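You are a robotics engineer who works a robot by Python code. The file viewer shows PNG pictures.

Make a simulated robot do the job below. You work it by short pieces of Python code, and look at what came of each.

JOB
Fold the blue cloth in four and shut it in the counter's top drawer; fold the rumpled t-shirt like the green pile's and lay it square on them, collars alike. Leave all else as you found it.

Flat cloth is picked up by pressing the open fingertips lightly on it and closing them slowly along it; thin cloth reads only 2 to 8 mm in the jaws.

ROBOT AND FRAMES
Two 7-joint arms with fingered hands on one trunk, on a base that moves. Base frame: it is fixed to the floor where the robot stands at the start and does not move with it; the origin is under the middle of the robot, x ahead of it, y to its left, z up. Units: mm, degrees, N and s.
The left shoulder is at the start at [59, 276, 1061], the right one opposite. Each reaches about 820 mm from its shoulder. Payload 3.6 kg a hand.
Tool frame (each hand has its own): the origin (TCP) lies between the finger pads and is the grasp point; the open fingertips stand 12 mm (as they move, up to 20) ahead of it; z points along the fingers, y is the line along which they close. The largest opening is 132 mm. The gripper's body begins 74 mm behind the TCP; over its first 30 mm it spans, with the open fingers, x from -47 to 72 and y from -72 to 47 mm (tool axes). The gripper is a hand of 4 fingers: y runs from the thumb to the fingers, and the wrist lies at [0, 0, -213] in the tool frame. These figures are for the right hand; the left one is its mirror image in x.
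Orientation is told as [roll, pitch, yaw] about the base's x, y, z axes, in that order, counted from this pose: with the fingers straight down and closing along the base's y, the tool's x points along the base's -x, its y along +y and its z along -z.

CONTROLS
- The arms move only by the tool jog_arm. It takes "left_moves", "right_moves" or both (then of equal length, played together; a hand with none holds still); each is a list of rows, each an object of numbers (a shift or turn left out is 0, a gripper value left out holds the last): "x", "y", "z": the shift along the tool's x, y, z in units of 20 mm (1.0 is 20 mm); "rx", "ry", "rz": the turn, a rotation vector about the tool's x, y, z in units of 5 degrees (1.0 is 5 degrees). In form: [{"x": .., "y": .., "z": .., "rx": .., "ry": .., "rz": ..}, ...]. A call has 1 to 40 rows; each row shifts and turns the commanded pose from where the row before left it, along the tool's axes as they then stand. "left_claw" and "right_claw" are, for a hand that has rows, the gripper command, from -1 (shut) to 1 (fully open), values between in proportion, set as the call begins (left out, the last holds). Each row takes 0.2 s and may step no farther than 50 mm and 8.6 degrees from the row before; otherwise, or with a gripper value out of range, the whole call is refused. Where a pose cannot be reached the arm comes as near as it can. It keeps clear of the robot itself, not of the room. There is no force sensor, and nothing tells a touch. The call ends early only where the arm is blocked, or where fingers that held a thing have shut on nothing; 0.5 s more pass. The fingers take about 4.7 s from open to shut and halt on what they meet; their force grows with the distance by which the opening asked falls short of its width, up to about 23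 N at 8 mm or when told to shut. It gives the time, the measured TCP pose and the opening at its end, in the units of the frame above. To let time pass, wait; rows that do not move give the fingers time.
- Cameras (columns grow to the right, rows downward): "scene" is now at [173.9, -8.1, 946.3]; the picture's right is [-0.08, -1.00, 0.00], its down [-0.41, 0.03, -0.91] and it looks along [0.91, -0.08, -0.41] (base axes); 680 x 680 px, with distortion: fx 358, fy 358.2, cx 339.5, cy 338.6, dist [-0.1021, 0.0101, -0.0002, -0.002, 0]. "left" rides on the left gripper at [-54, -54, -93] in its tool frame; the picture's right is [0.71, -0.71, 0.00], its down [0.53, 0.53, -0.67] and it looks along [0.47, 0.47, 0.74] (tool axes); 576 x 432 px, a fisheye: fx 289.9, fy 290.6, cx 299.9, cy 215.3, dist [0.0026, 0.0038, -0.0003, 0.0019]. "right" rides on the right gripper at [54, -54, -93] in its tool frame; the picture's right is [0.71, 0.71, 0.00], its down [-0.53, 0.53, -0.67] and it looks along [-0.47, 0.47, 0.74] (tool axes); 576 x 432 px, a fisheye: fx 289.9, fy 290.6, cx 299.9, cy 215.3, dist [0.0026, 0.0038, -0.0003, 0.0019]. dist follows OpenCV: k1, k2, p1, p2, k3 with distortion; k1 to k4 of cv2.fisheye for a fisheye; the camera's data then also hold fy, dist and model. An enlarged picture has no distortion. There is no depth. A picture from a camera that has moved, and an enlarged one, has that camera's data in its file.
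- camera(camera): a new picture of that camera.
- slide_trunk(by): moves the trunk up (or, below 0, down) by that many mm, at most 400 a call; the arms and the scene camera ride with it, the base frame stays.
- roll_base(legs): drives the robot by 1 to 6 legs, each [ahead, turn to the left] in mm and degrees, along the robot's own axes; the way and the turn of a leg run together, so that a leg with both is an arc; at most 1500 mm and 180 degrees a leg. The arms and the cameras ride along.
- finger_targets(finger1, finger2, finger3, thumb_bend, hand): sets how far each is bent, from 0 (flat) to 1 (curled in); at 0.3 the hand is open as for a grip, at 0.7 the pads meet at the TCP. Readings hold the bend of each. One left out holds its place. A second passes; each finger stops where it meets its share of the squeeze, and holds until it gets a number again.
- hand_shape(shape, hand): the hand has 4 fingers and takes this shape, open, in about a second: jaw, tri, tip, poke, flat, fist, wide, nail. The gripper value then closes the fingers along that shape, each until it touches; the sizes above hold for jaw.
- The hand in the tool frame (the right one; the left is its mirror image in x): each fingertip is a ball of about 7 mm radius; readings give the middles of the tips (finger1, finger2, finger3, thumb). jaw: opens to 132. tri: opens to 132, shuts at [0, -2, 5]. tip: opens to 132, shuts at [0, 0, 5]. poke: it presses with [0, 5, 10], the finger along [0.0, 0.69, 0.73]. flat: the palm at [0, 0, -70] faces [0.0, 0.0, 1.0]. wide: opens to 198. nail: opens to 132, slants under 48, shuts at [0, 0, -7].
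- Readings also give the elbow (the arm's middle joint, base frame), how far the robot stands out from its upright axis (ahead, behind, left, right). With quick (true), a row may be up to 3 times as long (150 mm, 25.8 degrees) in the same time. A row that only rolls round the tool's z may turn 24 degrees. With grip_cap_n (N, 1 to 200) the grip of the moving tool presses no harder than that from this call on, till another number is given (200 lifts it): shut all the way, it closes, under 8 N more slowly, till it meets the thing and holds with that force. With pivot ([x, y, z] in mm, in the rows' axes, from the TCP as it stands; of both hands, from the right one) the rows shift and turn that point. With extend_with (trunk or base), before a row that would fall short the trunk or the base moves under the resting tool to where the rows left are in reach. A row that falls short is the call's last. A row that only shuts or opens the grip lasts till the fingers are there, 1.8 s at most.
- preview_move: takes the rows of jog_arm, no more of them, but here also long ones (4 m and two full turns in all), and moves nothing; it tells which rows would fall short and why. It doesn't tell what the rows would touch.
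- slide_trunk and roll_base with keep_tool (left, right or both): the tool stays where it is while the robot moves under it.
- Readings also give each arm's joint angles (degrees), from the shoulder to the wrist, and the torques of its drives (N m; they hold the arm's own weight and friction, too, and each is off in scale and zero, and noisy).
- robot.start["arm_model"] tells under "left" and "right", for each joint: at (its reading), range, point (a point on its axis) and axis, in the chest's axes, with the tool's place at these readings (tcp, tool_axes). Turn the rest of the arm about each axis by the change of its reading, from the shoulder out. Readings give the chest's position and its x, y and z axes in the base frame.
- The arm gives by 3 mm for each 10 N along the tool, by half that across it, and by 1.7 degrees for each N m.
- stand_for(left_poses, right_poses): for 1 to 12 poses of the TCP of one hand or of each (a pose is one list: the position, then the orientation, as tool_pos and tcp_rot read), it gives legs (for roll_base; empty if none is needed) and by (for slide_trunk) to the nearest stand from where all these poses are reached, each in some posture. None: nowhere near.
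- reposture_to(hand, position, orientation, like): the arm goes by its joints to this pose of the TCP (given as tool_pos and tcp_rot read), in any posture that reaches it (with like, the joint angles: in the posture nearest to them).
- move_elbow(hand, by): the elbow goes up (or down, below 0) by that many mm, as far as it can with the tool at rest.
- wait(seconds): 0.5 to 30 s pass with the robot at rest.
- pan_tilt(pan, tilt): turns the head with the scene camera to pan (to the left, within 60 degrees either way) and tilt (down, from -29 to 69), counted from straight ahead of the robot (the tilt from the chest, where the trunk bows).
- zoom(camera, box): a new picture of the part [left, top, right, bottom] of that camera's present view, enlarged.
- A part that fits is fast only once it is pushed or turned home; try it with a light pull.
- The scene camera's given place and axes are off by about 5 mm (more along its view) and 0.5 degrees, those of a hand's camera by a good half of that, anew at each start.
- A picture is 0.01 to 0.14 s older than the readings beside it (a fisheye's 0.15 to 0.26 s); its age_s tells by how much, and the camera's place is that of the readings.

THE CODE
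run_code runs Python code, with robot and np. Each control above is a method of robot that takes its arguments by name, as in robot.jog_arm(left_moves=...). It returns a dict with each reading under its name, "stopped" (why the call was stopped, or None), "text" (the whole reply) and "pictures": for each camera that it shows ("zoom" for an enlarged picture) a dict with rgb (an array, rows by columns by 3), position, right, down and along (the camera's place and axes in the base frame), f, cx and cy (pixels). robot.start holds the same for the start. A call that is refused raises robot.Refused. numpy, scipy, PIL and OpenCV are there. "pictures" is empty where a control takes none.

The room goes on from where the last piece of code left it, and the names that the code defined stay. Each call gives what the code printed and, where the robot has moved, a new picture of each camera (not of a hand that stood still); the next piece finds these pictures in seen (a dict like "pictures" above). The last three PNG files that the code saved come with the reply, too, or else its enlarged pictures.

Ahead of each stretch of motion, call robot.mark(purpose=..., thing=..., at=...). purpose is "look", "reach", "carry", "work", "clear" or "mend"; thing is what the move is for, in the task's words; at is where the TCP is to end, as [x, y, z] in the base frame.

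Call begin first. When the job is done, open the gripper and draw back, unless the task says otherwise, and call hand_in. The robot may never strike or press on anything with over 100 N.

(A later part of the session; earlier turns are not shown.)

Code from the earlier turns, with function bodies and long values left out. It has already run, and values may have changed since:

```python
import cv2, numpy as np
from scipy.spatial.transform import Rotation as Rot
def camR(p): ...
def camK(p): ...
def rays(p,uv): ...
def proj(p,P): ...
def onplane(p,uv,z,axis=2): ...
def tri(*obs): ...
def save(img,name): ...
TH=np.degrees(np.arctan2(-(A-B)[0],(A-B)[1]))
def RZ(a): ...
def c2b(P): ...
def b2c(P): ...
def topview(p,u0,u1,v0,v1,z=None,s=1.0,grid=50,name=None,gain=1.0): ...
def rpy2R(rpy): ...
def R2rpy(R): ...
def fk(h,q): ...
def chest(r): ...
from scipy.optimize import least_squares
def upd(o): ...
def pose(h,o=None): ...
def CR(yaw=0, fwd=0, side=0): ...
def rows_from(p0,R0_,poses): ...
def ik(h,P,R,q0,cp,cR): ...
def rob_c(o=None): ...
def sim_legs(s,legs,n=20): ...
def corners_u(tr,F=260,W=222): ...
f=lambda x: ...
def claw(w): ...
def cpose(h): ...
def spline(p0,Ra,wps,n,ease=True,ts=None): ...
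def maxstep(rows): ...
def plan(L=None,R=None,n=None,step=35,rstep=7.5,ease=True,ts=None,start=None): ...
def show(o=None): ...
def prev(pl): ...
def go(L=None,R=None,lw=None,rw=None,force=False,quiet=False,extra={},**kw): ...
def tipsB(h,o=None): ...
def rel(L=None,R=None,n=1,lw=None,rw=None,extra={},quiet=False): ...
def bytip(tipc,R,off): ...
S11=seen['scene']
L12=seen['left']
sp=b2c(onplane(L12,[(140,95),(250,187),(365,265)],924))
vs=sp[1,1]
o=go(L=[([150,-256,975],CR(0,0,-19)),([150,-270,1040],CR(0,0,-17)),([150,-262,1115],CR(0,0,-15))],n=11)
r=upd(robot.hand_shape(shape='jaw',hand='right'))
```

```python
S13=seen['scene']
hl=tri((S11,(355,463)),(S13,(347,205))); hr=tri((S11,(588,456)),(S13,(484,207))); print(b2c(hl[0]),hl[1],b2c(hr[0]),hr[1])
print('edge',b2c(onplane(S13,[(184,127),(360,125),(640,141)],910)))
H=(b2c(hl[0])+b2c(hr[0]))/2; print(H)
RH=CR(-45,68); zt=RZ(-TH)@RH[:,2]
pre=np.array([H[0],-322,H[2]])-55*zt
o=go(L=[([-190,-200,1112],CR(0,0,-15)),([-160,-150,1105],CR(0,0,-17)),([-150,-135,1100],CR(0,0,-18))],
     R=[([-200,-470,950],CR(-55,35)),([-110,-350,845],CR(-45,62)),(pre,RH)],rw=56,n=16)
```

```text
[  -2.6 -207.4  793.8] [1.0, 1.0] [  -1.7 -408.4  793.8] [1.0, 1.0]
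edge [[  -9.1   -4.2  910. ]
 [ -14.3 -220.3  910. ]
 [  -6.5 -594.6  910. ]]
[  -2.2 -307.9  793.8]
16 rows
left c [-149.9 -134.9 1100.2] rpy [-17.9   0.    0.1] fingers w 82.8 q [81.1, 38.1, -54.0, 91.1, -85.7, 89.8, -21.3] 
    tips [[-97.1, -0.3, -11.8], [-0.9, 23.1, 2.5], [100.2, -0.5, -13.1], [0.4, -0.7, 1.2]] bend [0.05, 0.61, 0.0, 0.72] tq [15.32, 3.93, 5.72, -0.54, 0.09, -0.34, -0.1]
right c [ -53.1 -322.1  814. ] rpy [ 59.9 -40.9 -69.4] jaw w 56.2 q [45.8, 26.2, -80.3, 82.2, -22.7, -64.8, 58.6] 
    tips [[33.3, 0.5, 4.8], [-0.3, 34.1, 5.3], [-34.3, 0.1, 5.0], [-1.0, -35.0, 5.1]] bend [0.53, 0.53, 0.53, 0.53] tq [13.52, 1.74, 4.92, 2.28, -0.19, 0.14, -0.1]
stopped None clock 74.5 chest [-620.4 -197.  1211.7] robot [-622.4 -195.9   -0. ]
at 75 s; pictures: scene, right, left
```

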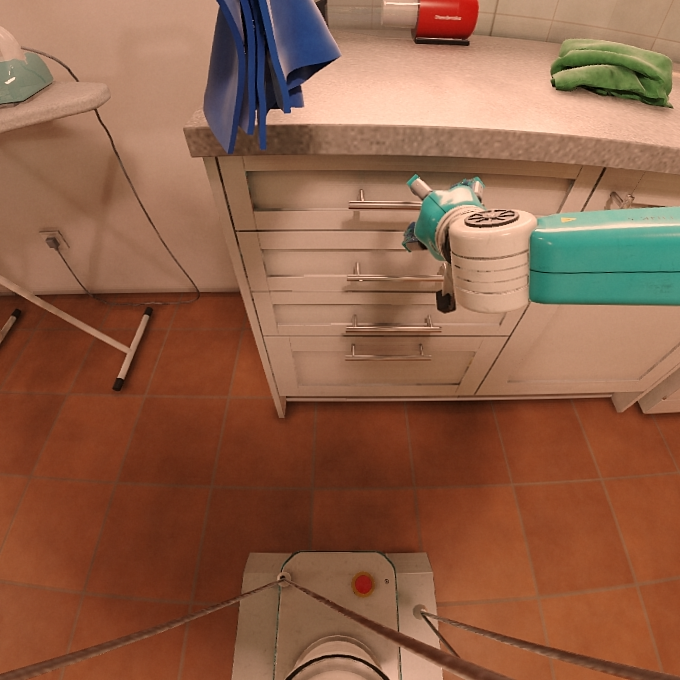

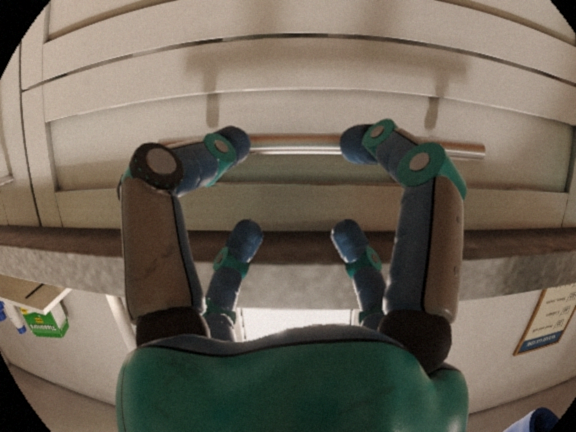

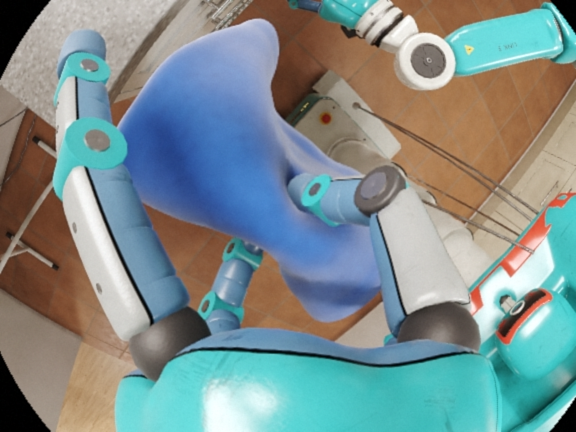

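```python
R14=seen['right']
x=tri((R14,(486,152)),(S13,(347,205))); print(b2c(x[0]),x[1])
print(proj(R14,c2b([H,[H[0],-207.4,H[2]],[H[0],-408,H[2]]])))
Hb=b2c(x[0]); Hm=np.array([(Hb[0]+H[0])/2,-322,(Hb[2]+H[2])/2]); print(Hm)
assert abs(Hb[0]-H[0])<12 and abs(Hb[2]-H[2])<10
o=go(R=[(Hm+9*zt,RH)],n=5,quiet=True)
o=rel(R=[0,0,0],n=8,rw=0)
```

```text
[  -7.5 -205.2  795.1] [1.7, 1.7]
[[325.  140.8]
 [477.1 149.9]
 [160.7 146.3]]
[  -4.8 -322.   794.5]
left c [-149.6 -135.2 1100.1] rpy [-17.9   0.    0.1] fingers w 82.8 q [81.1, 38.1, -54.0, 91.1, -85.7, 89.8, -21.3] 
    tips [[-97.1, -0.3, -11.8], [-0.9, 23.1, 2.5], [100.2, -0.5, -13.1], [0.4, -0.7, 1.2]] bend [0.05, 0.61, 0.0, 0.72] tq [14.8, 4.58, 5.8, -0.22, 0.09, -0.33, -0.09]
right c [   3.4 -322.7  790.1] rpy [ 60.5 -41.  -69.5] jaw w 2.2 q [48.3, 19.0, -78.8, 61.5, -24.9, -51.8, 63.0] 
    tips [[5.2, 0.2, 4.9], [0.6, 8.0, 5.2], [-3.6, -0.1, 5.1], [0.3, -7.8, 4.0]] bend [0.71, 0.7, 0.71, 0.68] tq [19.08, 0.53, 5.96, 3.15, -1.32, 0.07, -0.18]
stopped None clock 80.1 chest [-620.  -197.2 1211.7] robot [-622.4 -195.9   -0. ]
at 80 s; pictures: scene, right
```

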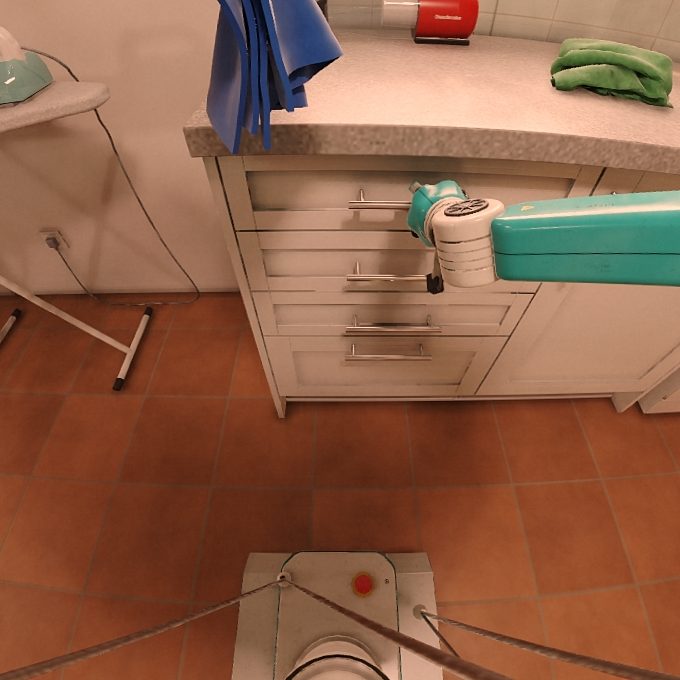

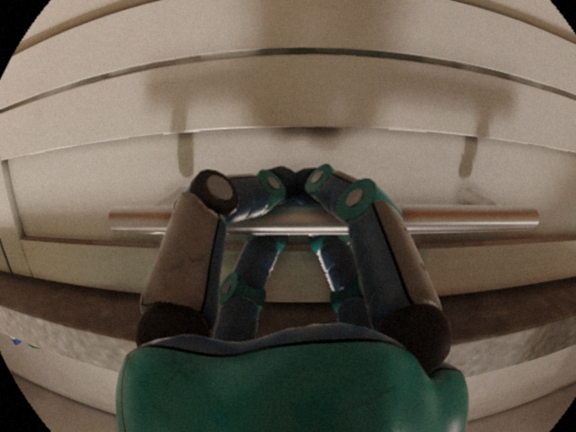

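```python
def hp(d,t):
    R=CR(-45,t); return (Hm+np.array([-d,0,0])+9*(RZ(-TH)@R[:,2]),R)
robot.mark(purpose='work',thing='top drawer, pull open',at=c2b(hp(290,50)[0]).tolist())
o=go(R=[hp(80,64)],n=7)
```

```text
7 rows
left c [-148.7 -135.1 1099.6] rpy [-17.9   0.    0.1] fingers w 82.8 q [81.0, 38.1, -54.1, 91.1, -85.7, 89.7, -21.3] 
    tips [[-97.1, -0.3, -11.8], [-0.9, 23.1, 2.5], [100.2, -0.5, -13.1], [0.4, -0.7, 1.2]] bend [0.05, 0.61, 0.0, 0.72] tq [15.43, 4.05, 6.04, -0.7, 0.08, -0.36, -0.05]
right c [ -74.3 -322.3  789.6] rpy [ 55.5 -39.7 -66.3] jaw w 1.6 q [43.0, 26.0, -80.1, 83.1, -21.8, -64.7, 57.2] 
    tips [[4.0, -0.1, 4.4], [0.0, 6.7, 5.5], [-3.6, -0.1, 5.1], [0.6, -6.5, 4.3]] bend [0.71, 0.71, 0.71, 0.68] tq [16.42, 0.3, 6.54, 5.58, -1.83, 0.05, -0.2]
stopped None clock 81.9 chest [-619.1 -197.3 1212.4] robot [-622.4 -195.9   -0. ]
at 82 s; pictures: scene, right
```

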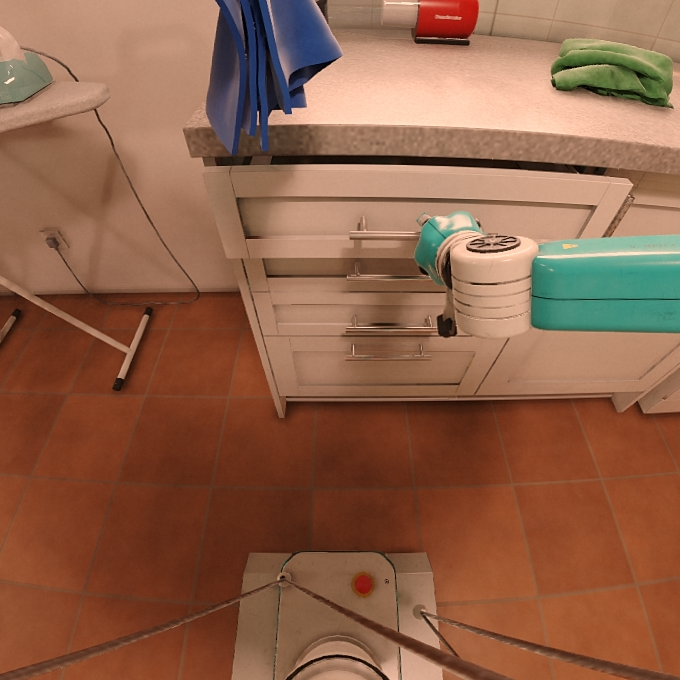

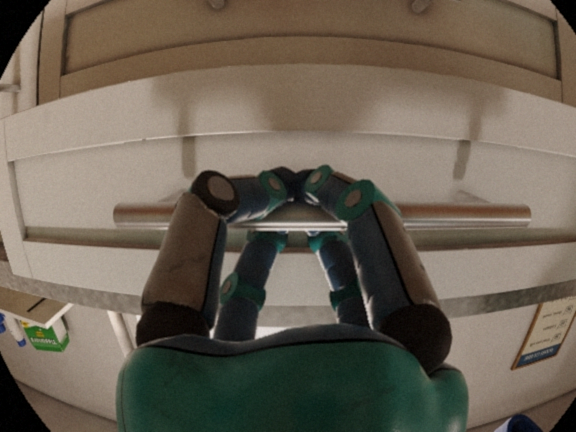

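```python
Hm=Hm+np.array([0,0,1.0])
o=go(R=[hp(180,58),hp(282,50)],n=12)
```

```text
12 rows
left c [-149.  -135.5 1099.7] rpy [-17.9   0.    0.1] fingers w 82.8 q [81.0, 38.1, -54.1, 91.1, -85.7, 89.8, -21.3] 
    tips [[-97.1, -0.3, -11.8], [-0.9, 23.1, 2.5], [100.2, -0.5, -13.1], [0.4, -0.7, 1.2]] bend [0.05, 0.61, 0.0, 0.72] tq [15.13, 3.94, 5.88, -0.24, 0.03, -0.39, -0.13]
right c [-279.2 -323.5  788.8] rpy [ 40.3 -33.  -57.7] jaw w 1.4 q [30.8, 32.2, -87.7, 117.9, -19.9, -91.0, 52.1] 
    tips [[4.0, -0.1, 4.4], [0.0, 6.7, 5.5], [-3.6, -0.1, 5.1], [0.6, -6.5, 4.3]] bend [0.71, 0.71, 0.71, 0.68] tq [10.75, -2.12, 5.51, 8.61, -1.91, 0.71, -0.07]
stopped None clock 85.0 chest [-619.4 -197.6 1212.3] robot [-622.4 -195.9   -0. ]
at 85 s; pictures: scene, right
```

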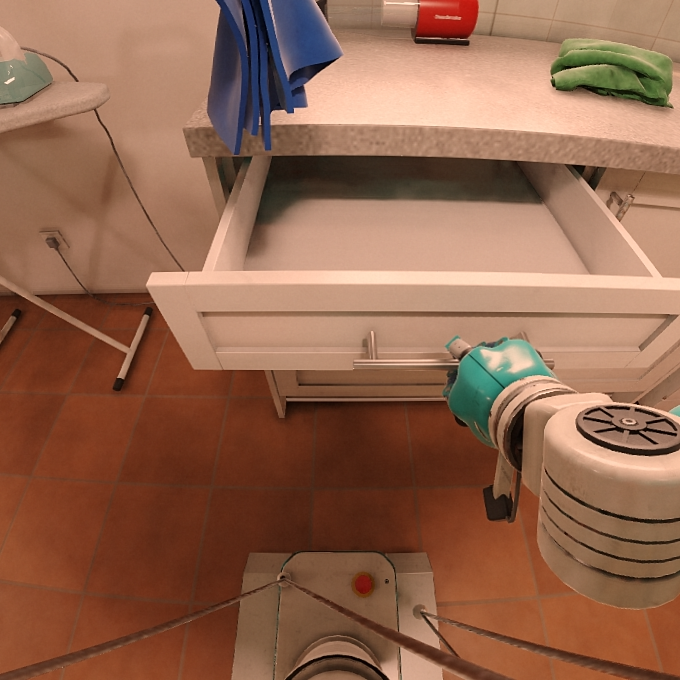

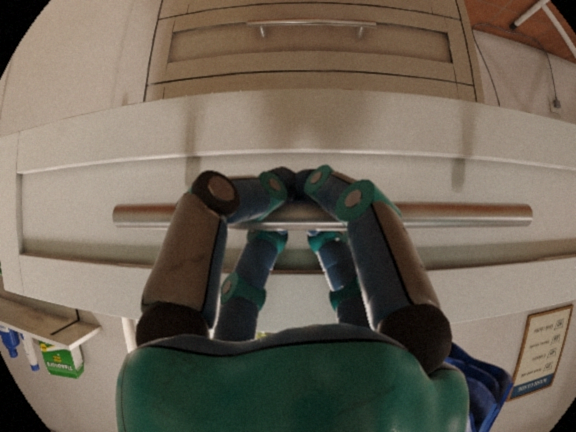

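```python
S15=seen['scene']; L15=robot.camera(camera='left')['pictures']['left']
for z in (730,740,750,760,770):
    a=b2c(onplane(S15,[(243,270),(256,220),(590,274),(545,203)],z)); print(z,a[:,:2].round().tolist(),'mid',a[:,1].mean())
for z in (840,850,860,868):
    a=b2c(onplane(S15,[(215,270),(254,158),(652,276),(567,165),(151,272),(146,285),(400,272),(400,286)],z)); print(z,a[:,:2].round().tolist(),'mid',a[:4,1].mean())
print(b2c(onplane(S15,[(353,364),(554,364)],794)))
save(cv2.resize(L15['rgb'],None,fx=1.6,fy=1.6,interpolation=cv2.INTER_CUBIC),'a.png')
z=robot.zoom(camera='scene',box=[150,0,400,250]); save(z['pictures']['zoom']['rgb'],'b.png')
```

```text
730 [[-71.0, -54.0], [57.0, -54.0], [-71.0, -582.0], [128.0, -585.0]] mid -318.83270491630503
740 [[-82.0, -59.0], [42.0, -58.0], [-83.0, -571.0], [110.0, -573.0]] mid -315.3366031212114
750 [[-94.0, -63.0], [26.0, -62.0], [-94.0, -560.0], [93.0, -562.0]] mid -311.84050132611776
760 [[-105.0, -67.0], [11.0, -66.0], [-106.0, -549.0], [76.0, -551.0]] mid -308.3443995310241
770 [[-117.0, -71.0], [-4.0, -70.0], [-117.0, -538.0], [59.0, -540.0]] mid -304.84829773593054
840 [[-197.0, -71.0], [51.0, -71.0], [-197.0, -538.0], [54.0, -545.0], [-198.0, -4.0], [-217.0, -5.0], [-200.0, -256.0], [-220.0, -254.0]] mid -306.30201766246387
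850 [[-208.0, -76.0], [29.0, -76.0], [-208.0, -524.0], [32.0, -531.0], [-210.0, -12.0], [-228.0, -13.0], [-211.0, -254.0], [-230.0, -252.0]] mid -301.7161120635792
860 [[-220.0, -81.0], [7.0, -81.0], [-219.0, -510.0], [10.0, -516.0], [-221.0, -20.0], [-238.0, -21.0], [-223.0, -251.0], [-241.0, -250.0]] mid -297.13020646469454
868 [[-229.0, -86.0], [-10.0, -86.0], [-229.0, -498.0], [-7.0, -504.0], [-230.0, -27.0], [-247.0, -28.0], [-232.0, -249.0], [-249.0, -248.0]] mid -293.46148198558683
[[-278.7 -209.4  794. ]
 [-279.5 -409.5  794. ]]
at 85 s; pictures: a.png, b.png
```

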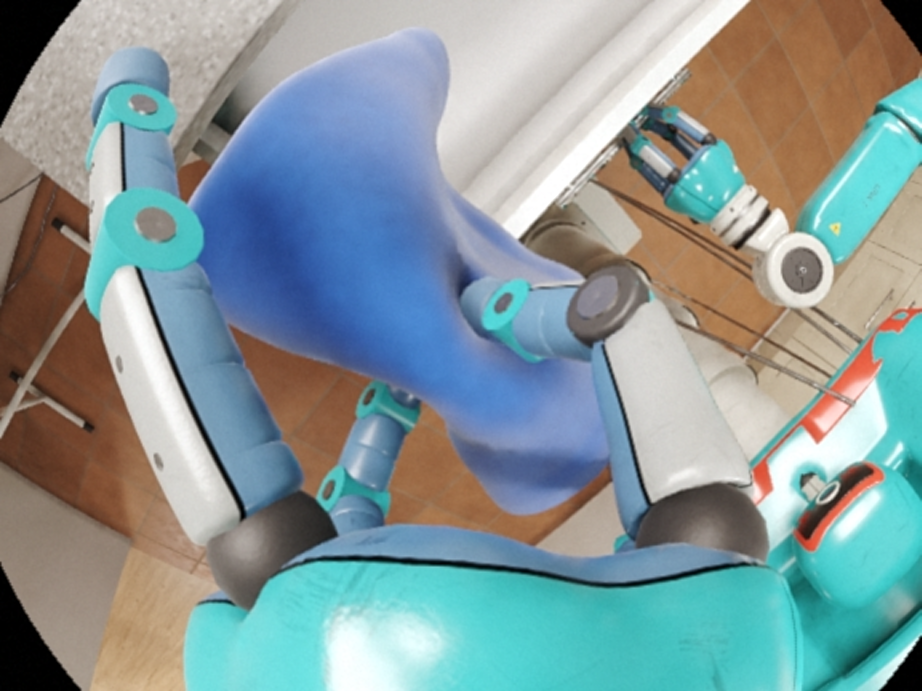

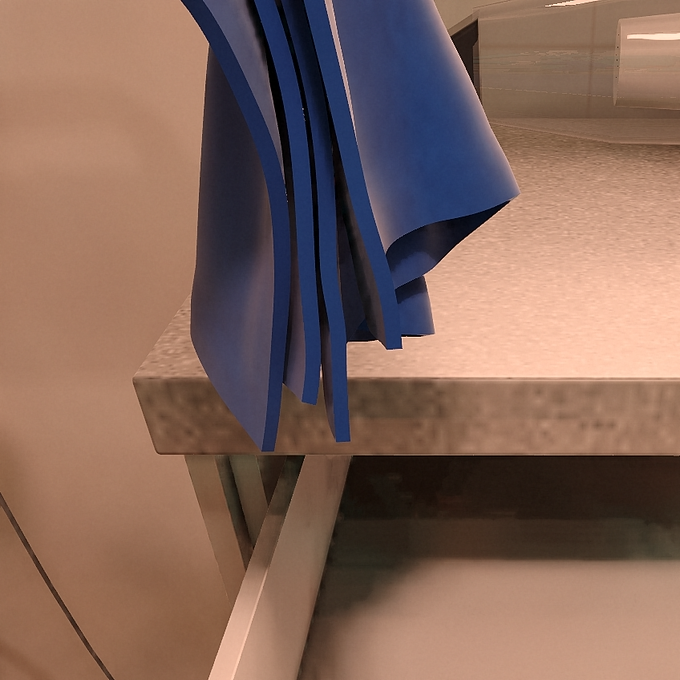

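```python
robot.mark(purpose='carry',thing='folded blue cloth into the top drawer',at=c2b([-120,-178,780]).tolist())
W=[([-124,-250,1050],CR(0,0,-18)),([-120,-325,965],CR(0,0,-18)),([-120,-325,905],CR(0,0,-18))]
W2=[([-120,-290,872],CR(0,0,-20)),([-120,-235,830],CR(0,0,-22)),([-120,-185,798],CR(0,0,-22))]
print(prev(plan(L=W+W2)))
o=upd(robot.finger_targets(finger1=0.2,finger3=0.2,hand='left'))
o=go(L=W,n=13)
```

```text
['every row is in reach']
13 rows
left c [-120.3 -325.2  905.1] rpy [-17.9   0.   -0. ] fingers w 68.2 q [80.1, -3.3, -67.9, 39.8, -96.6, 68.9, -35.9] 
    tips [[-83.5, 0.0, 0.1], [-0.9, 23.1, 2.5], [89.7, 0.4, -3.8], [0.4, -0.7, 1.2]] bend [0.2, 0.61, 0.12, 0.72] tq [14.02, 2.89, 3.45, 1.28, 0.03, -0.25, -0.1]
right c [-279.3 -323.5  788.7] rpy [ 40.3 -32.9 -57.7] jaw w 1.4 q [30.8, 32.2, -87.7, 117.9, -19.9, -91.0, 52.1] 
    tips [[4.0, -0.1, 4.4], [0.0, 6.7, 5.5], [-3.6, -0.1, 5.1], [0.6, -6.5, 4.3]] bend [0.71, 0.71, 0.71, 0.68] tq [11.04, -2.49, 4.89, 8.14, -1.81, 0.68, -0.17]
stopped None clock 89.8 chest [-619.5 -197.8 1212.3] robot [-622.4 -195.9   -0. ]
at 90 s; pictures: scene, left
```

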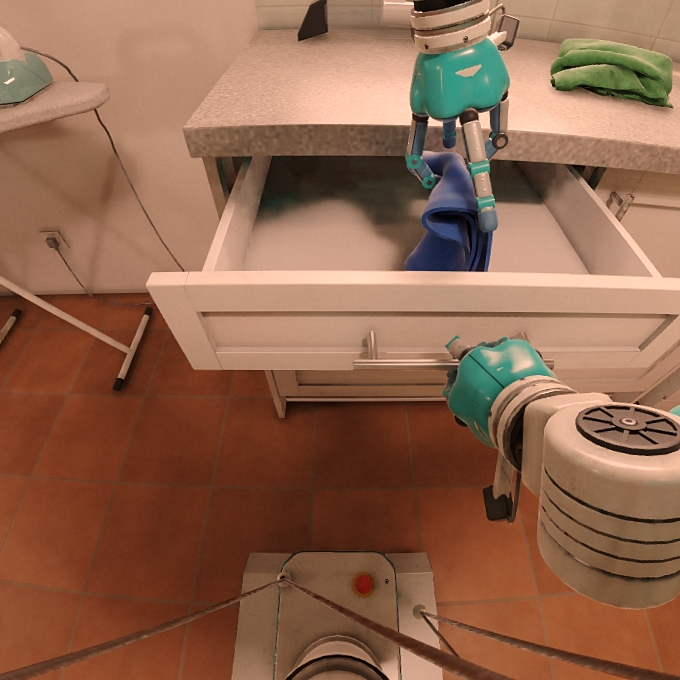

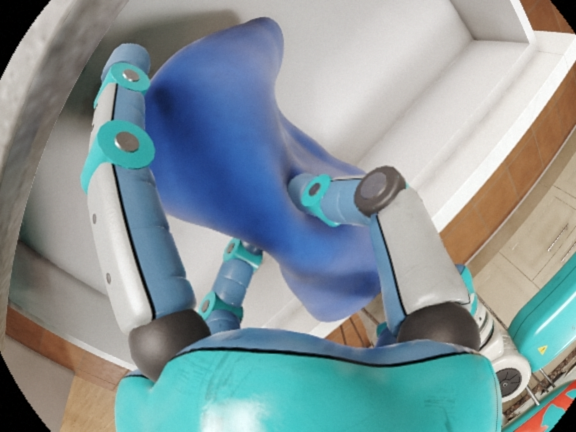

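```python
L16=seen['left']
for z in (745,755,765): print(z,b2c(onplane(L16,[(475,40),(340,148),(400,95)],z)).round().tolist())
print(b2c(onplane(L16,[(533,31),(420,190)],866)), b2c(onplane(L16,[(531,43)],838)), b2c(onplane(L16,[(60,70),(20,200)],910)))
o=go(L=[([-119,-290,872],CR(0,0,-20)),([-118,-235,830],CR(0,0,-22)),([-118,-185,798],CR(0,0,-22))],n=11)
```

```text
745 [[-221.0, -570.0, 745.0], [-194.0, -361.0, 745.0], [-201.0, -445.0, 745.0]]
755 [[-215.0, -562.0, 755.0], [-189.0, -360.0, 755.0], [-196.0, -441.0, 755.0]]
765 [[-209.0, -554.0, 765.0], [-184.0, -360.0, 765.0], [-191.0, -438.0, 765.0]]
[[-181.4 -530.6  866. ]
 [-198.4 -374.   866. ]] [[-210.6 -556.   838. ]] [[ -14.  -313.3  910. ]
 [ -19.  -255.4  910. ]]
11 rows
left c [-117.  -194.9  815. ] rpy [-22.8   5.1   3.2] fingers w 68.2 q [62.8, 15.5, -67.5, 55.5, -95.3, 63.4, -42.2] 
    tips [[-83.5, 0.0, 0.1], [-0.9, 23.1, 2.5], [101.8, -0.1, -15.3], [0.4, -0.7, 1.2]] bend [0.2, 0.61, 0.0, 0.72] tq [-0.22, 6.1, -8.29, -2.6, -4.24, 3.37, -2.88]
right c [-286.2 -323.6  788.4] rpy [ 40.  -32.6 -57.4] jaw w 1.6 q [30.5, 32.1, -88.1, 118.4, -20.1, -91.4, 52.2] 
    tips [[4.0, -0.1, 4.4], [0.0, 6.7, 5.5], [-3.6, -0.1, 5.1], [0.6, -6.5, 4.3]] bend [0.71, 0.7, 0.71, 0.68] tq [15.43, -0.54, 8.61, 6.29, -3.24, 0.43, -0.2]
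stopped None clock 94.0 chest [-621.3 -199.2 1212.3] robot [-622.4 -195.9   -0. ]
at 94 s; pictures: scene, right, left
```

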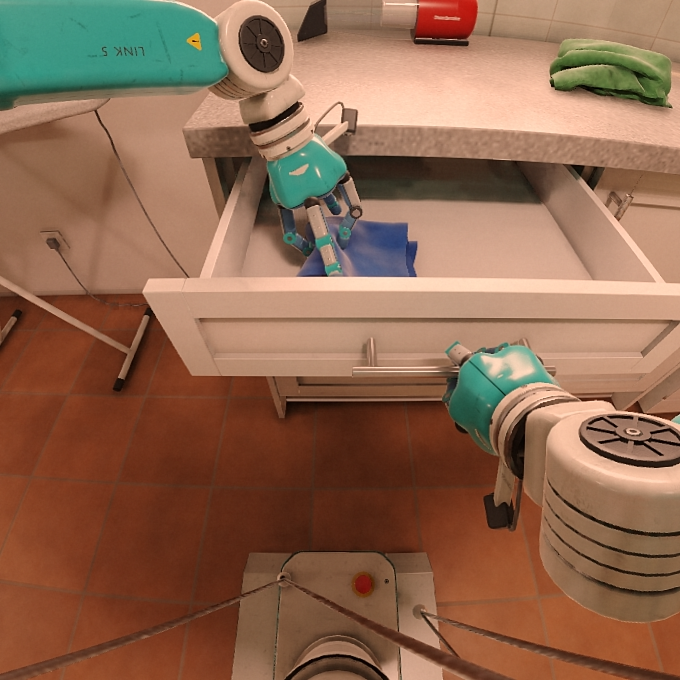

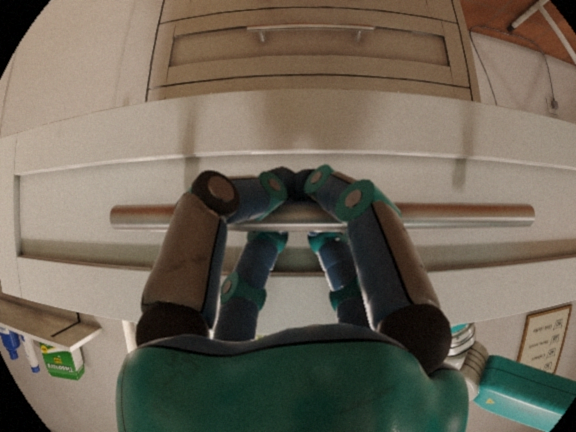

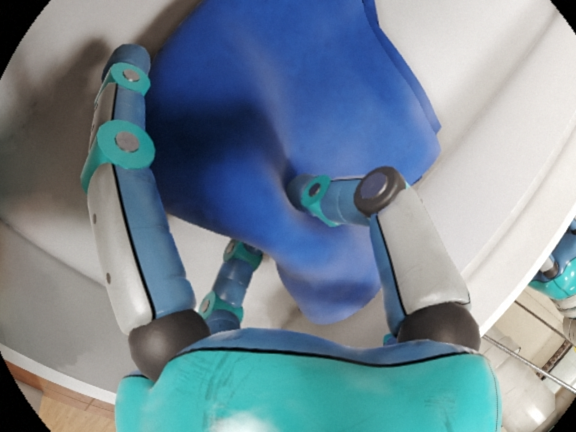

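```python
print(b2c(tipsB('left')))
robot.mark(purpose='mend',thing="finger caught on the drawer's front wall",at=c2b([-104,-195,825]).tolist())
Rn=CR(0,0,-22); t=Rn.T@RZ(TH)
rows=[]
for d in ([0,-4,12],[4,-4,12],[10,0,3]):
    w=t@np.array(d,float)/20; rows.append(dict(x=float(w[0]),y=float(w[1]),z=float(w[2])))
o=upd(robot.jog_arm(left_moves=rows)); show(o); print(b2c(tipsB('left')))
```

```text
[[ -34.  -190.4  807.5]
 [-118.2 -174.7  803.7]
 [-217.3 -194.7  838.1]
 [-117.4 -196.1  814.2]]
left c [-103.2 -192.7  824.9] rpy [-22.2  -0.1  -0.1] fingers w 68.2 q [64.1, 16.5, -68.2, 57.3, -97.9, 62.0, -44.1] 
    tips [[-83.5, 0.0, 0.1], [-0.9, 23.1, 2.5], [93.8, 0.3, -7.4], [0.4, -0.7, 1.2]] bend [0.2, 0.61, 0.08, 0.72] tq [15.65, 3.28, 4.52, 1.66, 0.08, -0.35, -0.11]
right c [-283.5 -323.3  788.6] rpy [ 40.  -32.8 -57.5] jaw w 1.6 q [30.6, 32.2, -87.9, 118.3, -20.0, -91.3, 52.1] 
    tips [[4.0, -0.1, 4.4], [0.0, 6.7, 5.5], [-3.6, -0.1, 5.1], [0.6, -6.5, 4.3]] bend [0.71, 0.7, 0.71, 0.68] tq [13.85, -1.26, 7.2, 7.7, -2.85, 0.72, -0.16]
stopped None clock 95.9 chest [-620.3 -197.6 1212.4] robot [-622.4 -195.9   -0. ]
[[ -19.7 -192.9  825. ]
 [-102.3 -172.3  813.9]
 [-197.  -189.4  831.5]
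 [-103.6 -193.8  824.1]]
at 96 s; pictures: scene, left
```

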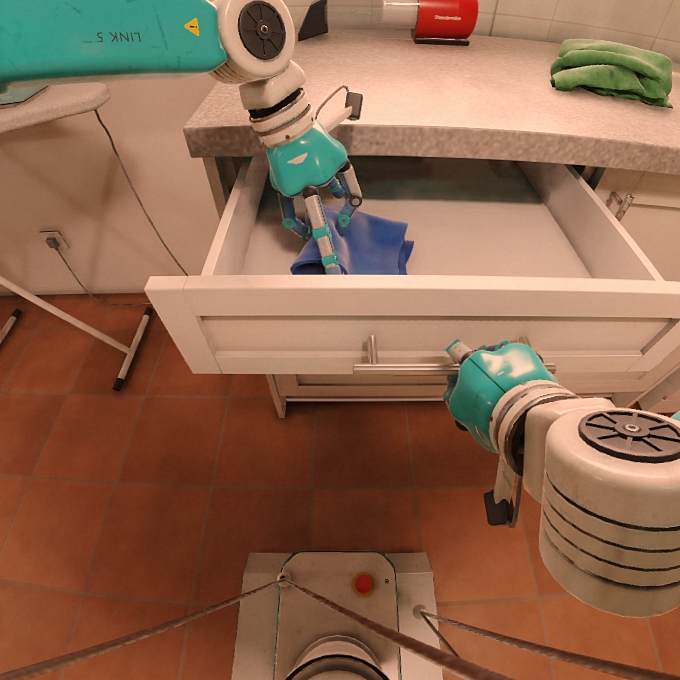

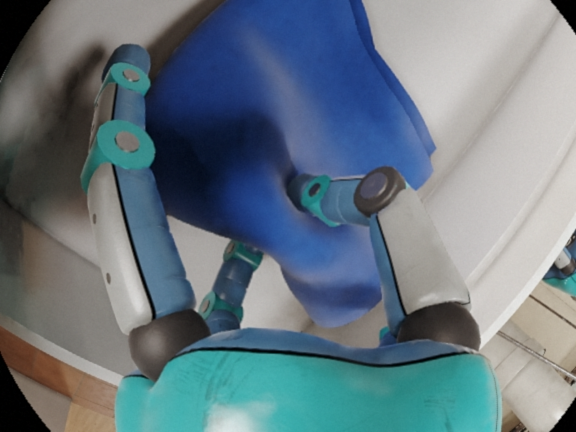

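```python
CMD={}
_go=go
def cmdpose(h):
    p,R=pose(h)
    if h in CMD and np.linalg.norm(CMD[h][0]-p)<25: return CMD[h]
    return p,R
def track(h,rows):
    p,R=cmdpose(h)
    for w in rows:
        p=p+R@np.array([w.get('x',0),w.get('y',0),w.get('z',0)])*20; R=R@Rot.from_rotvec(np.array([w.get('rx',0),w.get('ry',0),w.get('rz',0)])*5,degrees=True).as_matrix()
    return p,R
def jog(a,**k):
    new={h:track(h,a[h+'_moves']) for h in('left','right') if h+'_moves' in a}
    o=upd(robot.jog_arm(**a,**k))
    if o['stopped']: CMD.clear(); print('STOPPED',o['stopped'])
    else: CMD.update(new)
    return o
def go(L=None,R=None,lw=None,rw=None,force=False,quiet=False,extra={},dry=False,**kw):
    pl=plan(L,R,start={h:cmdpose(h) for h in('left','right')},**kw); n=len(next(iter(pl.values())))
    pv=prev(pl)
    if dry: print(n,'rows',[maxstep(v) for v in pl.values()],pv); return pl
    if not force and any('short' in x for x in pv): print('NOT MOVED',pv); raise RuntimeError('out of reach')
    for i in range(0,n,40):
        a={k:v[i:i+40] for k,v in pl.items()}
        if lw is not None: a['left_claw']=claw(lw)
        if rw is not None: a['right_claw']=claw(rw)
        o=jog(a,**extra)
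        if o['stopped']: break
    if not quiet: print(n,'rows'); show(o)
    return o
def rel(L=None,R=None,n=1,lw=None,rw=None,extra={},quiet=False):
    a={}
    for h,d in(('left',L),('right',R)):
        if d is None: continue
        p,Q=cmdpose(h); t=Q.T@RZ(TH)@np.array(d,float)/20/n
        a[h+'_moves']=[dict(x=float(t[0]),y=float(t[1]),z=float(t[2]))]*n
    if lw is not None: a['left_claw']=claw(lw)
    if rw is not None: a['right_claw']=claw(rw)
    o=jog(a,**extra)
    if not quiet: show(o)
    return o
robot.mark(purpose='carry',thing='folded blue cloth into the top drawer',at=c2b([-104,-174,800]).tolist())
o=go(L=[([-104,-174,800],CR(-6,0,-20))],n=4)
if o['left_joint torques'][0]>11:
    robot.mark(purpose='clear',thing='folded blue cloth',at=c2b([-115,-150,990]).tolist())
    o=upd(robot.finger_targets(finger2=0.42,thumb_bend=0.5,finger3=0.08,hand='left'))
    o=go(L=[([-105,-160,830],CR(-6,0,-18)),([-108,-155,900],CR(-4,0,-10)),([-120,-150,990],CR(0,0,0))],n=10)
```

```text
4 rows
left c [-103.4 -174.3  800. ] rpy [-19.9  -1.8  -5.5] fingers w 68.2 q [62.9, 16.3, -69.8, 54.6, -98.2, 61.3, -51.9] 
    tips [[-83.5, 0.0, 0.1], [-0.9, 23.1, 2.5], [93.8, 0.3, -7.4], [-0.2, -0.5, 0.9]] bend [0.2, 0.61, 0.08, 0.73] tq [15.18, 2.16, 4.64, 1.07, 0.25, -0.21, -0.18]
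right c [-283.5 -323.3  788.6] rpy [ 40.1 -32.8 -57.5] jaw w 1.6 q [30.6, 32.2, -87.9, 118.2, -20.0, -91.3, 52.1] 
    tips [[4.0, -0.1, 4.4], [0.0, 6.7, 5.5], [-3.6, -0.1, 5.1], [0.6, -6.5, 4.3]] bend [0.71, 0.7, 0.71, 0.68] tq [14.42, -1.46, 7.25, 7.25, -2.86, 0.69, -0.16]
stopped None clock 97.2 chest [-620.3 -197.7 1212.4] robot [-622.4 -195.9   -0. ]
10 rows
left c [-119.6 -150.4  989.7] rpy [0.2 0.  0.3] fingers w 77.6 q [83.5, 24.0, -70.0, 73.4, -95.3, 90.6, -25.0] 
    tips [[-83.5, 0.0, 0.1], [0.2, 53.1, 4.6], [96.6, -0.2, -9.9], [0.6, -39.6, 4.9]] bend [0.2, 0.42, 0.02, 0.5] tq [15.75, 3.04, 5.58, -0.63, 0.07, -0.07, -0.11]
right c [-283.5 -323.3  788.6] rpy [ 40.1 -32.8 -57.5] jaw w 1.6 q [30.6, 32.2, -87.9, 118.3, -20.0, -91.3, 52.1] 
    tips [[4.0, -0.1, 4.4], [0.0, 6.7, 5.5], [-3.6, -0.1, 5.1], [0.6, -6.5, 4.3]] bend [0.71, 0.7, 0.71, 0.68] tq [14.53, -0.89, 7.38, 7.32, -2.61, 0.64, -0.18]
stopped None clock 100.7 chest [-620.2 -197.8 1211.9] robot [-622.4 -195.9   -0. ]
at 101 s; pictures: scene, left
```

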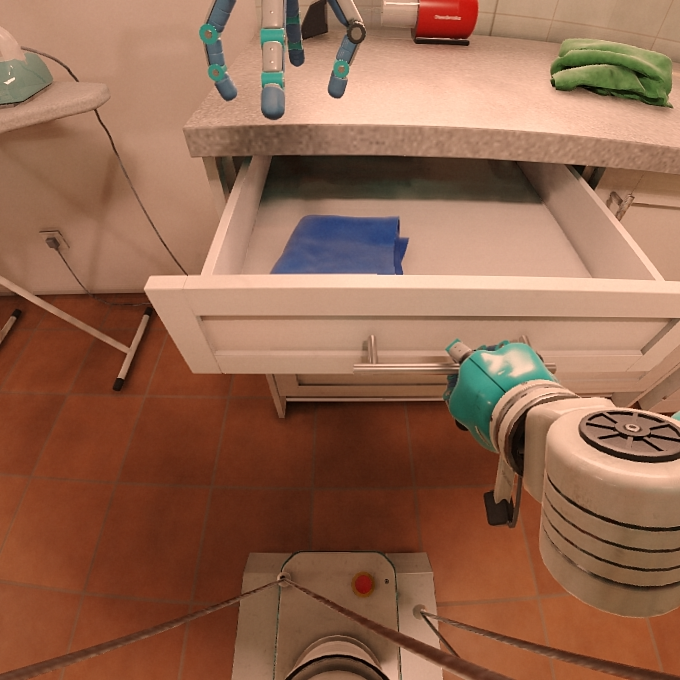

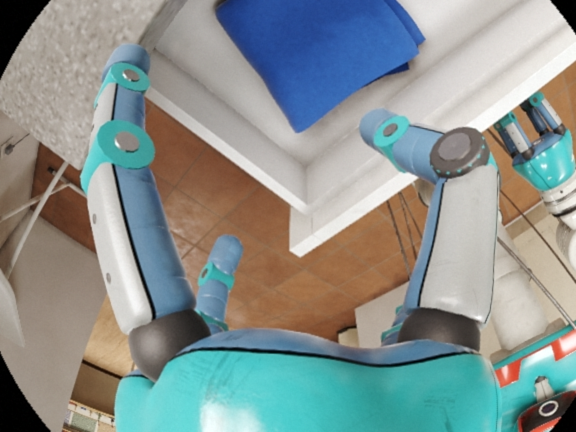

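```python
L17=seen['left']; S17=seen['scene']
a=topview(L17,-240,40,-340,-40,z=772,s=2,grid=20); b=topview(S17,-240,40,-340,-40,z=772,s=2,grid=20); save(np.hstack([a,b]),'a.png')
z=robot.zoom(camera='left',box=[200,0,450,190]); z2=robot.zoom(camera='scene',box=[260,170,430,300])
save(z['pictures']['zoom']['rgb'],'b.png'); save(z2['pictures']['zoom']['rgb'],'c.png')
```

```text
at 101 s; pictures: a.png, b.png, c.png
```

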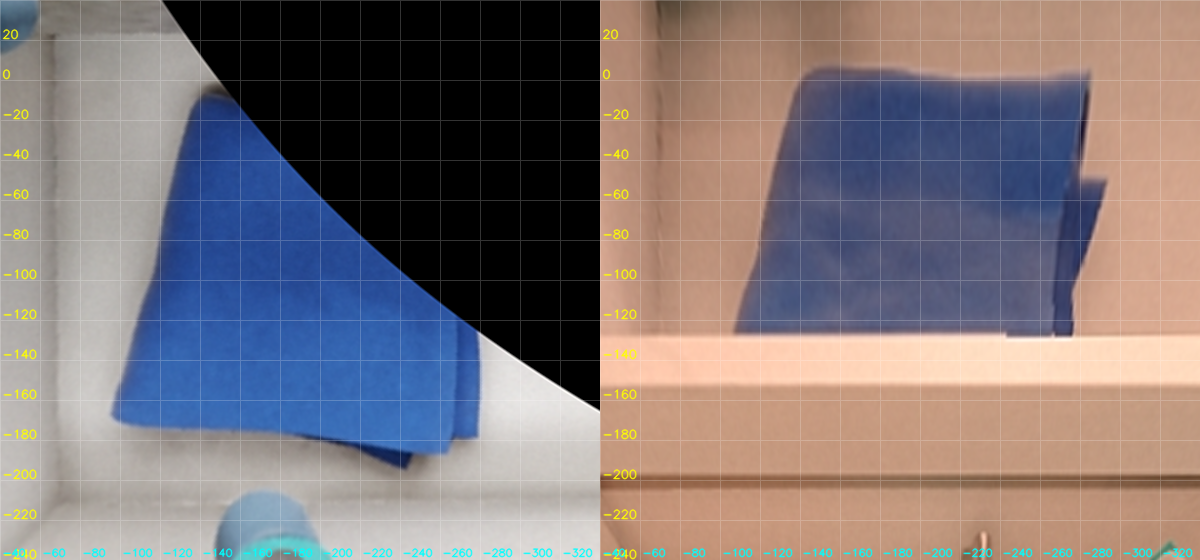

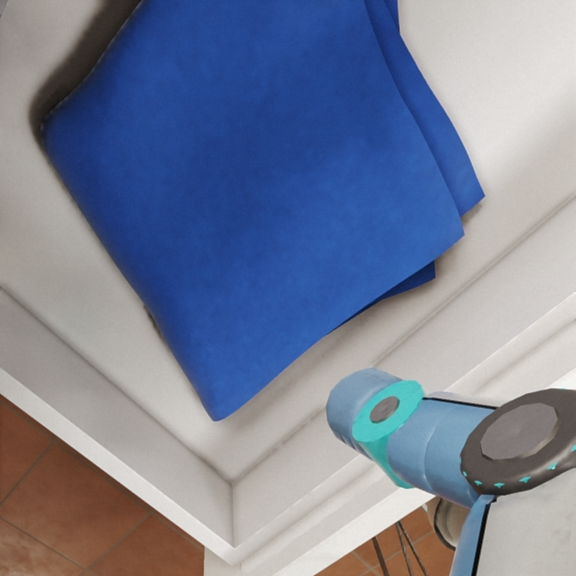

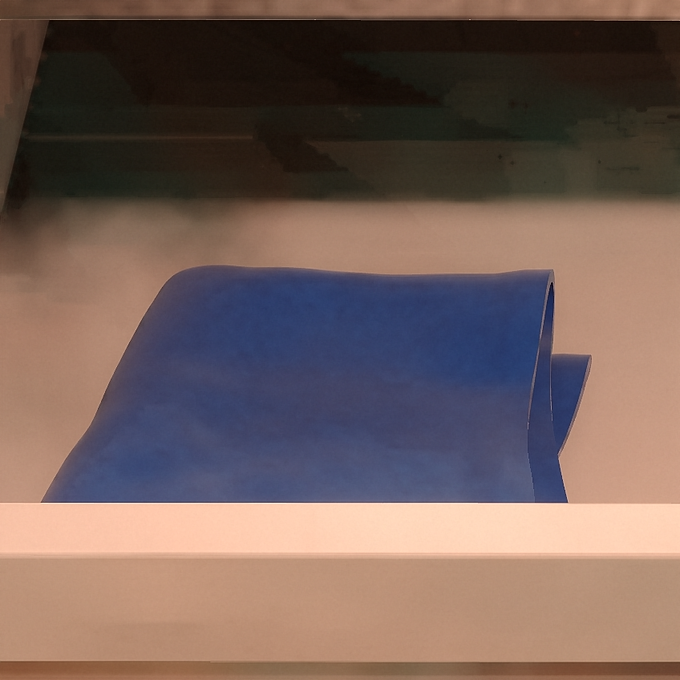

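```python
robot.mark(purpose='work',thing='top drawer, push shut',at=c2b(hp(0,68)[0]).tolist())
o=go(R=[hp(180,58),hp(80,64),hp(0,68)],L=[([-135,-110,1040],CR(0)),([-150,-70,1080],CR(0)),([-160,-40,1100],CR(0))],n=18)
```

```text
18 rows
left c [-159.9  -40.2 1099.5] rpy [ 0.2 -0.1  0.3] fingers w 77.6 q [85.8, 46.9, -61.7, 96.2, -84.7, 100.5, -22.4] 
    tips [[-83.5, 0.0, 0.1], [0.2, 53.1, 4.6], [96.6, -0.2, -9.9], [0.6, -39.6, 4.9]] bend [0.2, 0.42, 0.02, 0.5] tq [14.9, 3.66, 5.77, -1.17, 0.06, -0.02, -0.13]
right c [   1.5 -319.5  790.1] rpy [ 60.1 -40.4 -69. ] jaw w 1.6 q [48.2, 18.9, -78.6, 62.0, -24.3, -51.8, 62.6] 
    tips [[4.0, -0.1, 4.4], [0.0, 6.7, 5.5], [-3.6, -0.1, 5.1], [0.6, -6.5, 4.3]] bend [0.71, 0.7, 0.71, 0.68] tq [25.45, 0.65, 8.39, 4.28, -2.68, -0.07, -0.22]
stopped None clock 105.4 chest [-619.8 -197.6 1212.5] robot [-622.4 -195.9   -0. ]
at 105 s; pictures: scene, right, left
```

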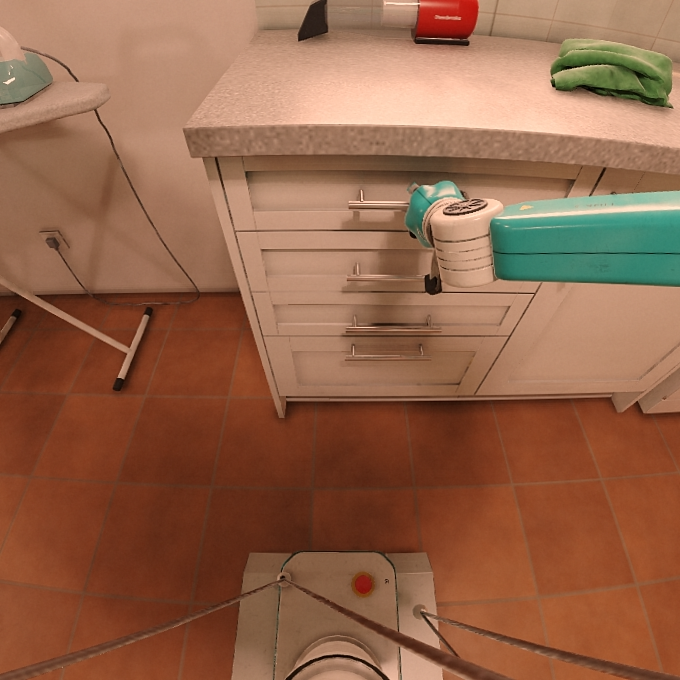

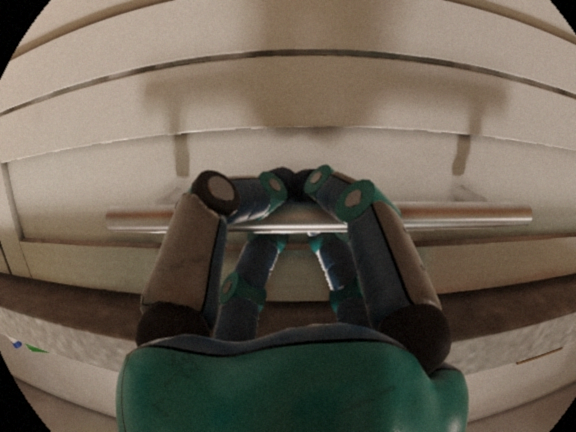

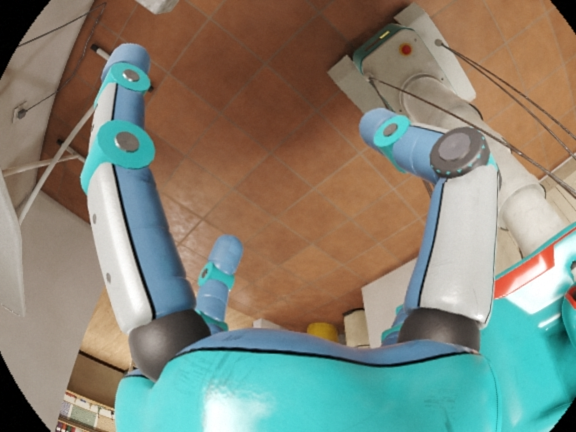

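```python
robot.mark(purpose='clear',thing="top drawer's handle",at=c2b([-170,-400,1100]).tolist())
o=rel(R=[0,0,0],n=8,rw=56,quiet=True)
p,_=cmdpose('right'); p=b2c(p)
o=go(R=[(p-65*zt,RH),([-125,-360,900],CR(-45,52)),([-160,-390,1020],CR(-45,28)),([-160,-400,1100],CR(-45,10))],n=15)
S18=seen.get('scene'); S18=robot.camera(camera='scene')['pictures']['scene']
a=cv2.resize(S13['rgb'][150:260,190:370],None,fx=4,fy=4,interpolation=cv2.INTER_CUBIC); b=cv2.resize(S18['rgb'][150:260,190:370],None,fx=4,fy=4,interpolation=cv2.INTER_CUBIC)
save(np.vstack([a,b]),'a.png')
g=lambda s,y0,y1,x0,x1: cv2.cvtColor(s['rgb'][y0:y1,x0:x1],cv2.COLOR_RGB2GRAY).astype(np.float32)
print('top handle',cv2.phaseCorrelate(g(S13,186,222,335,390),g(S18,186,222,335,390)),'2nd',cv2.phaseCorrelate(g(S13,255,291,335,390),g(S18,255,291,335,390)))
```

```text
15 rows
left c [-160.4  -40.4 1099.6] rpy [ 0.2 -0.1  0.3] fingers w 77.6 q [85.5, 46.8, -61.9, 96.3, -85.0, 100.2, -22.3] 
    tips [[-83.5, 0.0, 0.1], [0.2, 53.1, 4.6], [96.6, -0.2, -9.9], [0.6, -39.6, 4.9]] bend [0.2, 0.42, 0.02, 0.5] tq [14.97, 4.34, 5.47, -1.09, 0.02, -0.07, -0.12]
right c [-158.5 -397.6 1103.2] rpy [  7.3  -6.8 -45.3] jaw w 57.2 q [76.6, 54.0, -51.9, 107.8, 85.1, -101.4, 22.2] 
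    tips [[34.1, -0.2, 5.2], [0.0, 35.2, 5.2], [-35.8, -0.2, 4.9], [0.3, -33.9, 4.3]] bend [0.53, 0.53, 0.53, 0.53] tq [15.18, 3.36, 6.21, -0.55, 0.13, 0.23, -0.09]
stopped None clock 111.9 chest [-620.4 -197.  1215.3] robot [-622.4 -195.9   -0. ]
top handle ((-0.5204601262319599, 0.5748583205941955), 0.21192867049464473) 2nd ((-0.09439146934529319, 0.7710583670367406), 0.40864824542292844)
at 112 s; pictures: scene, right, a.png
```

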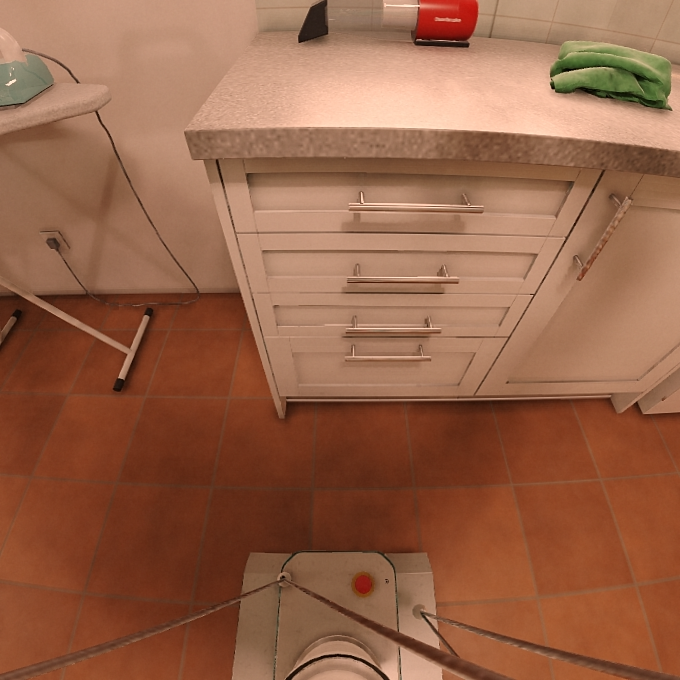

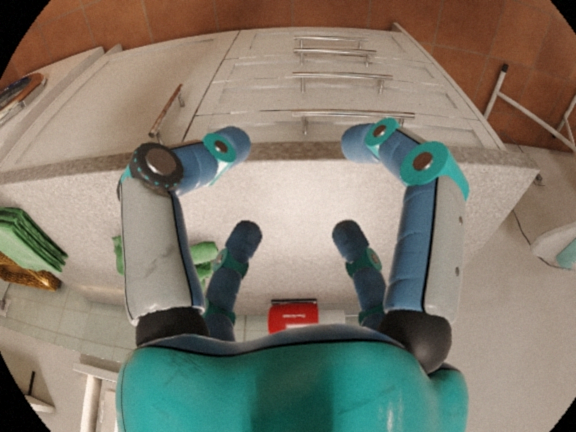

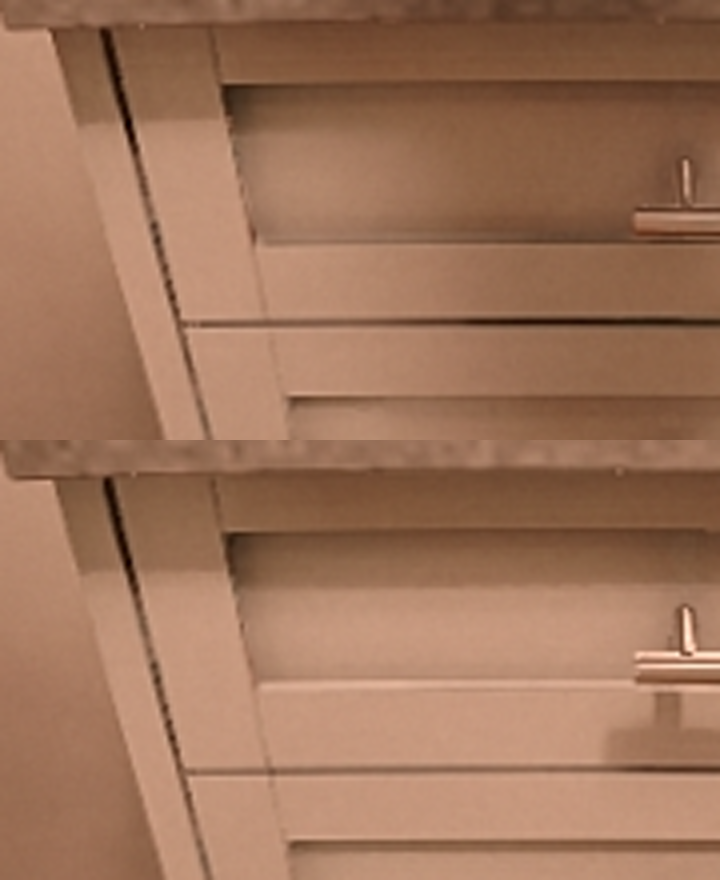

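```python
s0=rob_c(); goal=np.array([-305,-668,0])
def mk(x): return [[0,x[0]],[x[1],0],[240*abs(np.radians(x[0]+s0[2])),-(x[0]+s0[2])]]
x=least_squares(lambda x:(sim_legs(s0,mk(x))[-1]-goal)[:2],[-70,300]).x
legs=[[float(a),float(b)] for a,b in mk(x)]; print(legs,corners_u(sim_legs(s0,legs)).max())
robot.mark(purpose='reach',thing='rumpled t-shirt',at=c2b([250,-680,1000]).tolist())
r=upd(robot.slide_trunk(by=178)); CMD.clear()
r=upd(robot.roll_base(legs=legs)); show(r)
```

```text
[[0.0, -73.77704869783271], [311.42972678204626, 0.0], [309.12724599520453, 73.79869386678166]] -45.00000000000057
left c [ 158.6 -530.2 1278.4] rpy [0.1 0.1 0.7] fingers w 77.6 q [84.9, 46.3, -60.9, 95.3, -84.8, 101.3, -22.9] 
    tips [[-83.5, 0.0, 0.1], [0.2, 53.1, 4.6], [96.6, -0.2, -9.9], [0.6, -39.6, 4.9]] bend [0.2, 0.42, 0.02, 0.5] tq [14.09, 4.56, 5.61, -1.46, 0.04, -0.12, -0.18]
right c [ 163.8 -887.3 1282.1] rpy [  7.3  -6.7 -44.9] jaw w 57.2 q [73.0, 50.6, -46.0, 106.6, 82.4, -106.5, 21.3] 
    tips [[34.1, -0.2, 5.2], [0.0, 35.2, 5.2], [-35.8, -0.2, 4.9], [0.3, -33.9, 4.3]] bend [0.53, 0.53, 0.53, 0.53] tq [15.22, 4.48, 6.1, -0.43, 0.19, 0.29, -0.23]
stopped None clock 123.7 chest [-302.  -691.1 1388. ] robot [-305.  -690.7    0.3]
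at 124 s; pictures: scene, right, left
```

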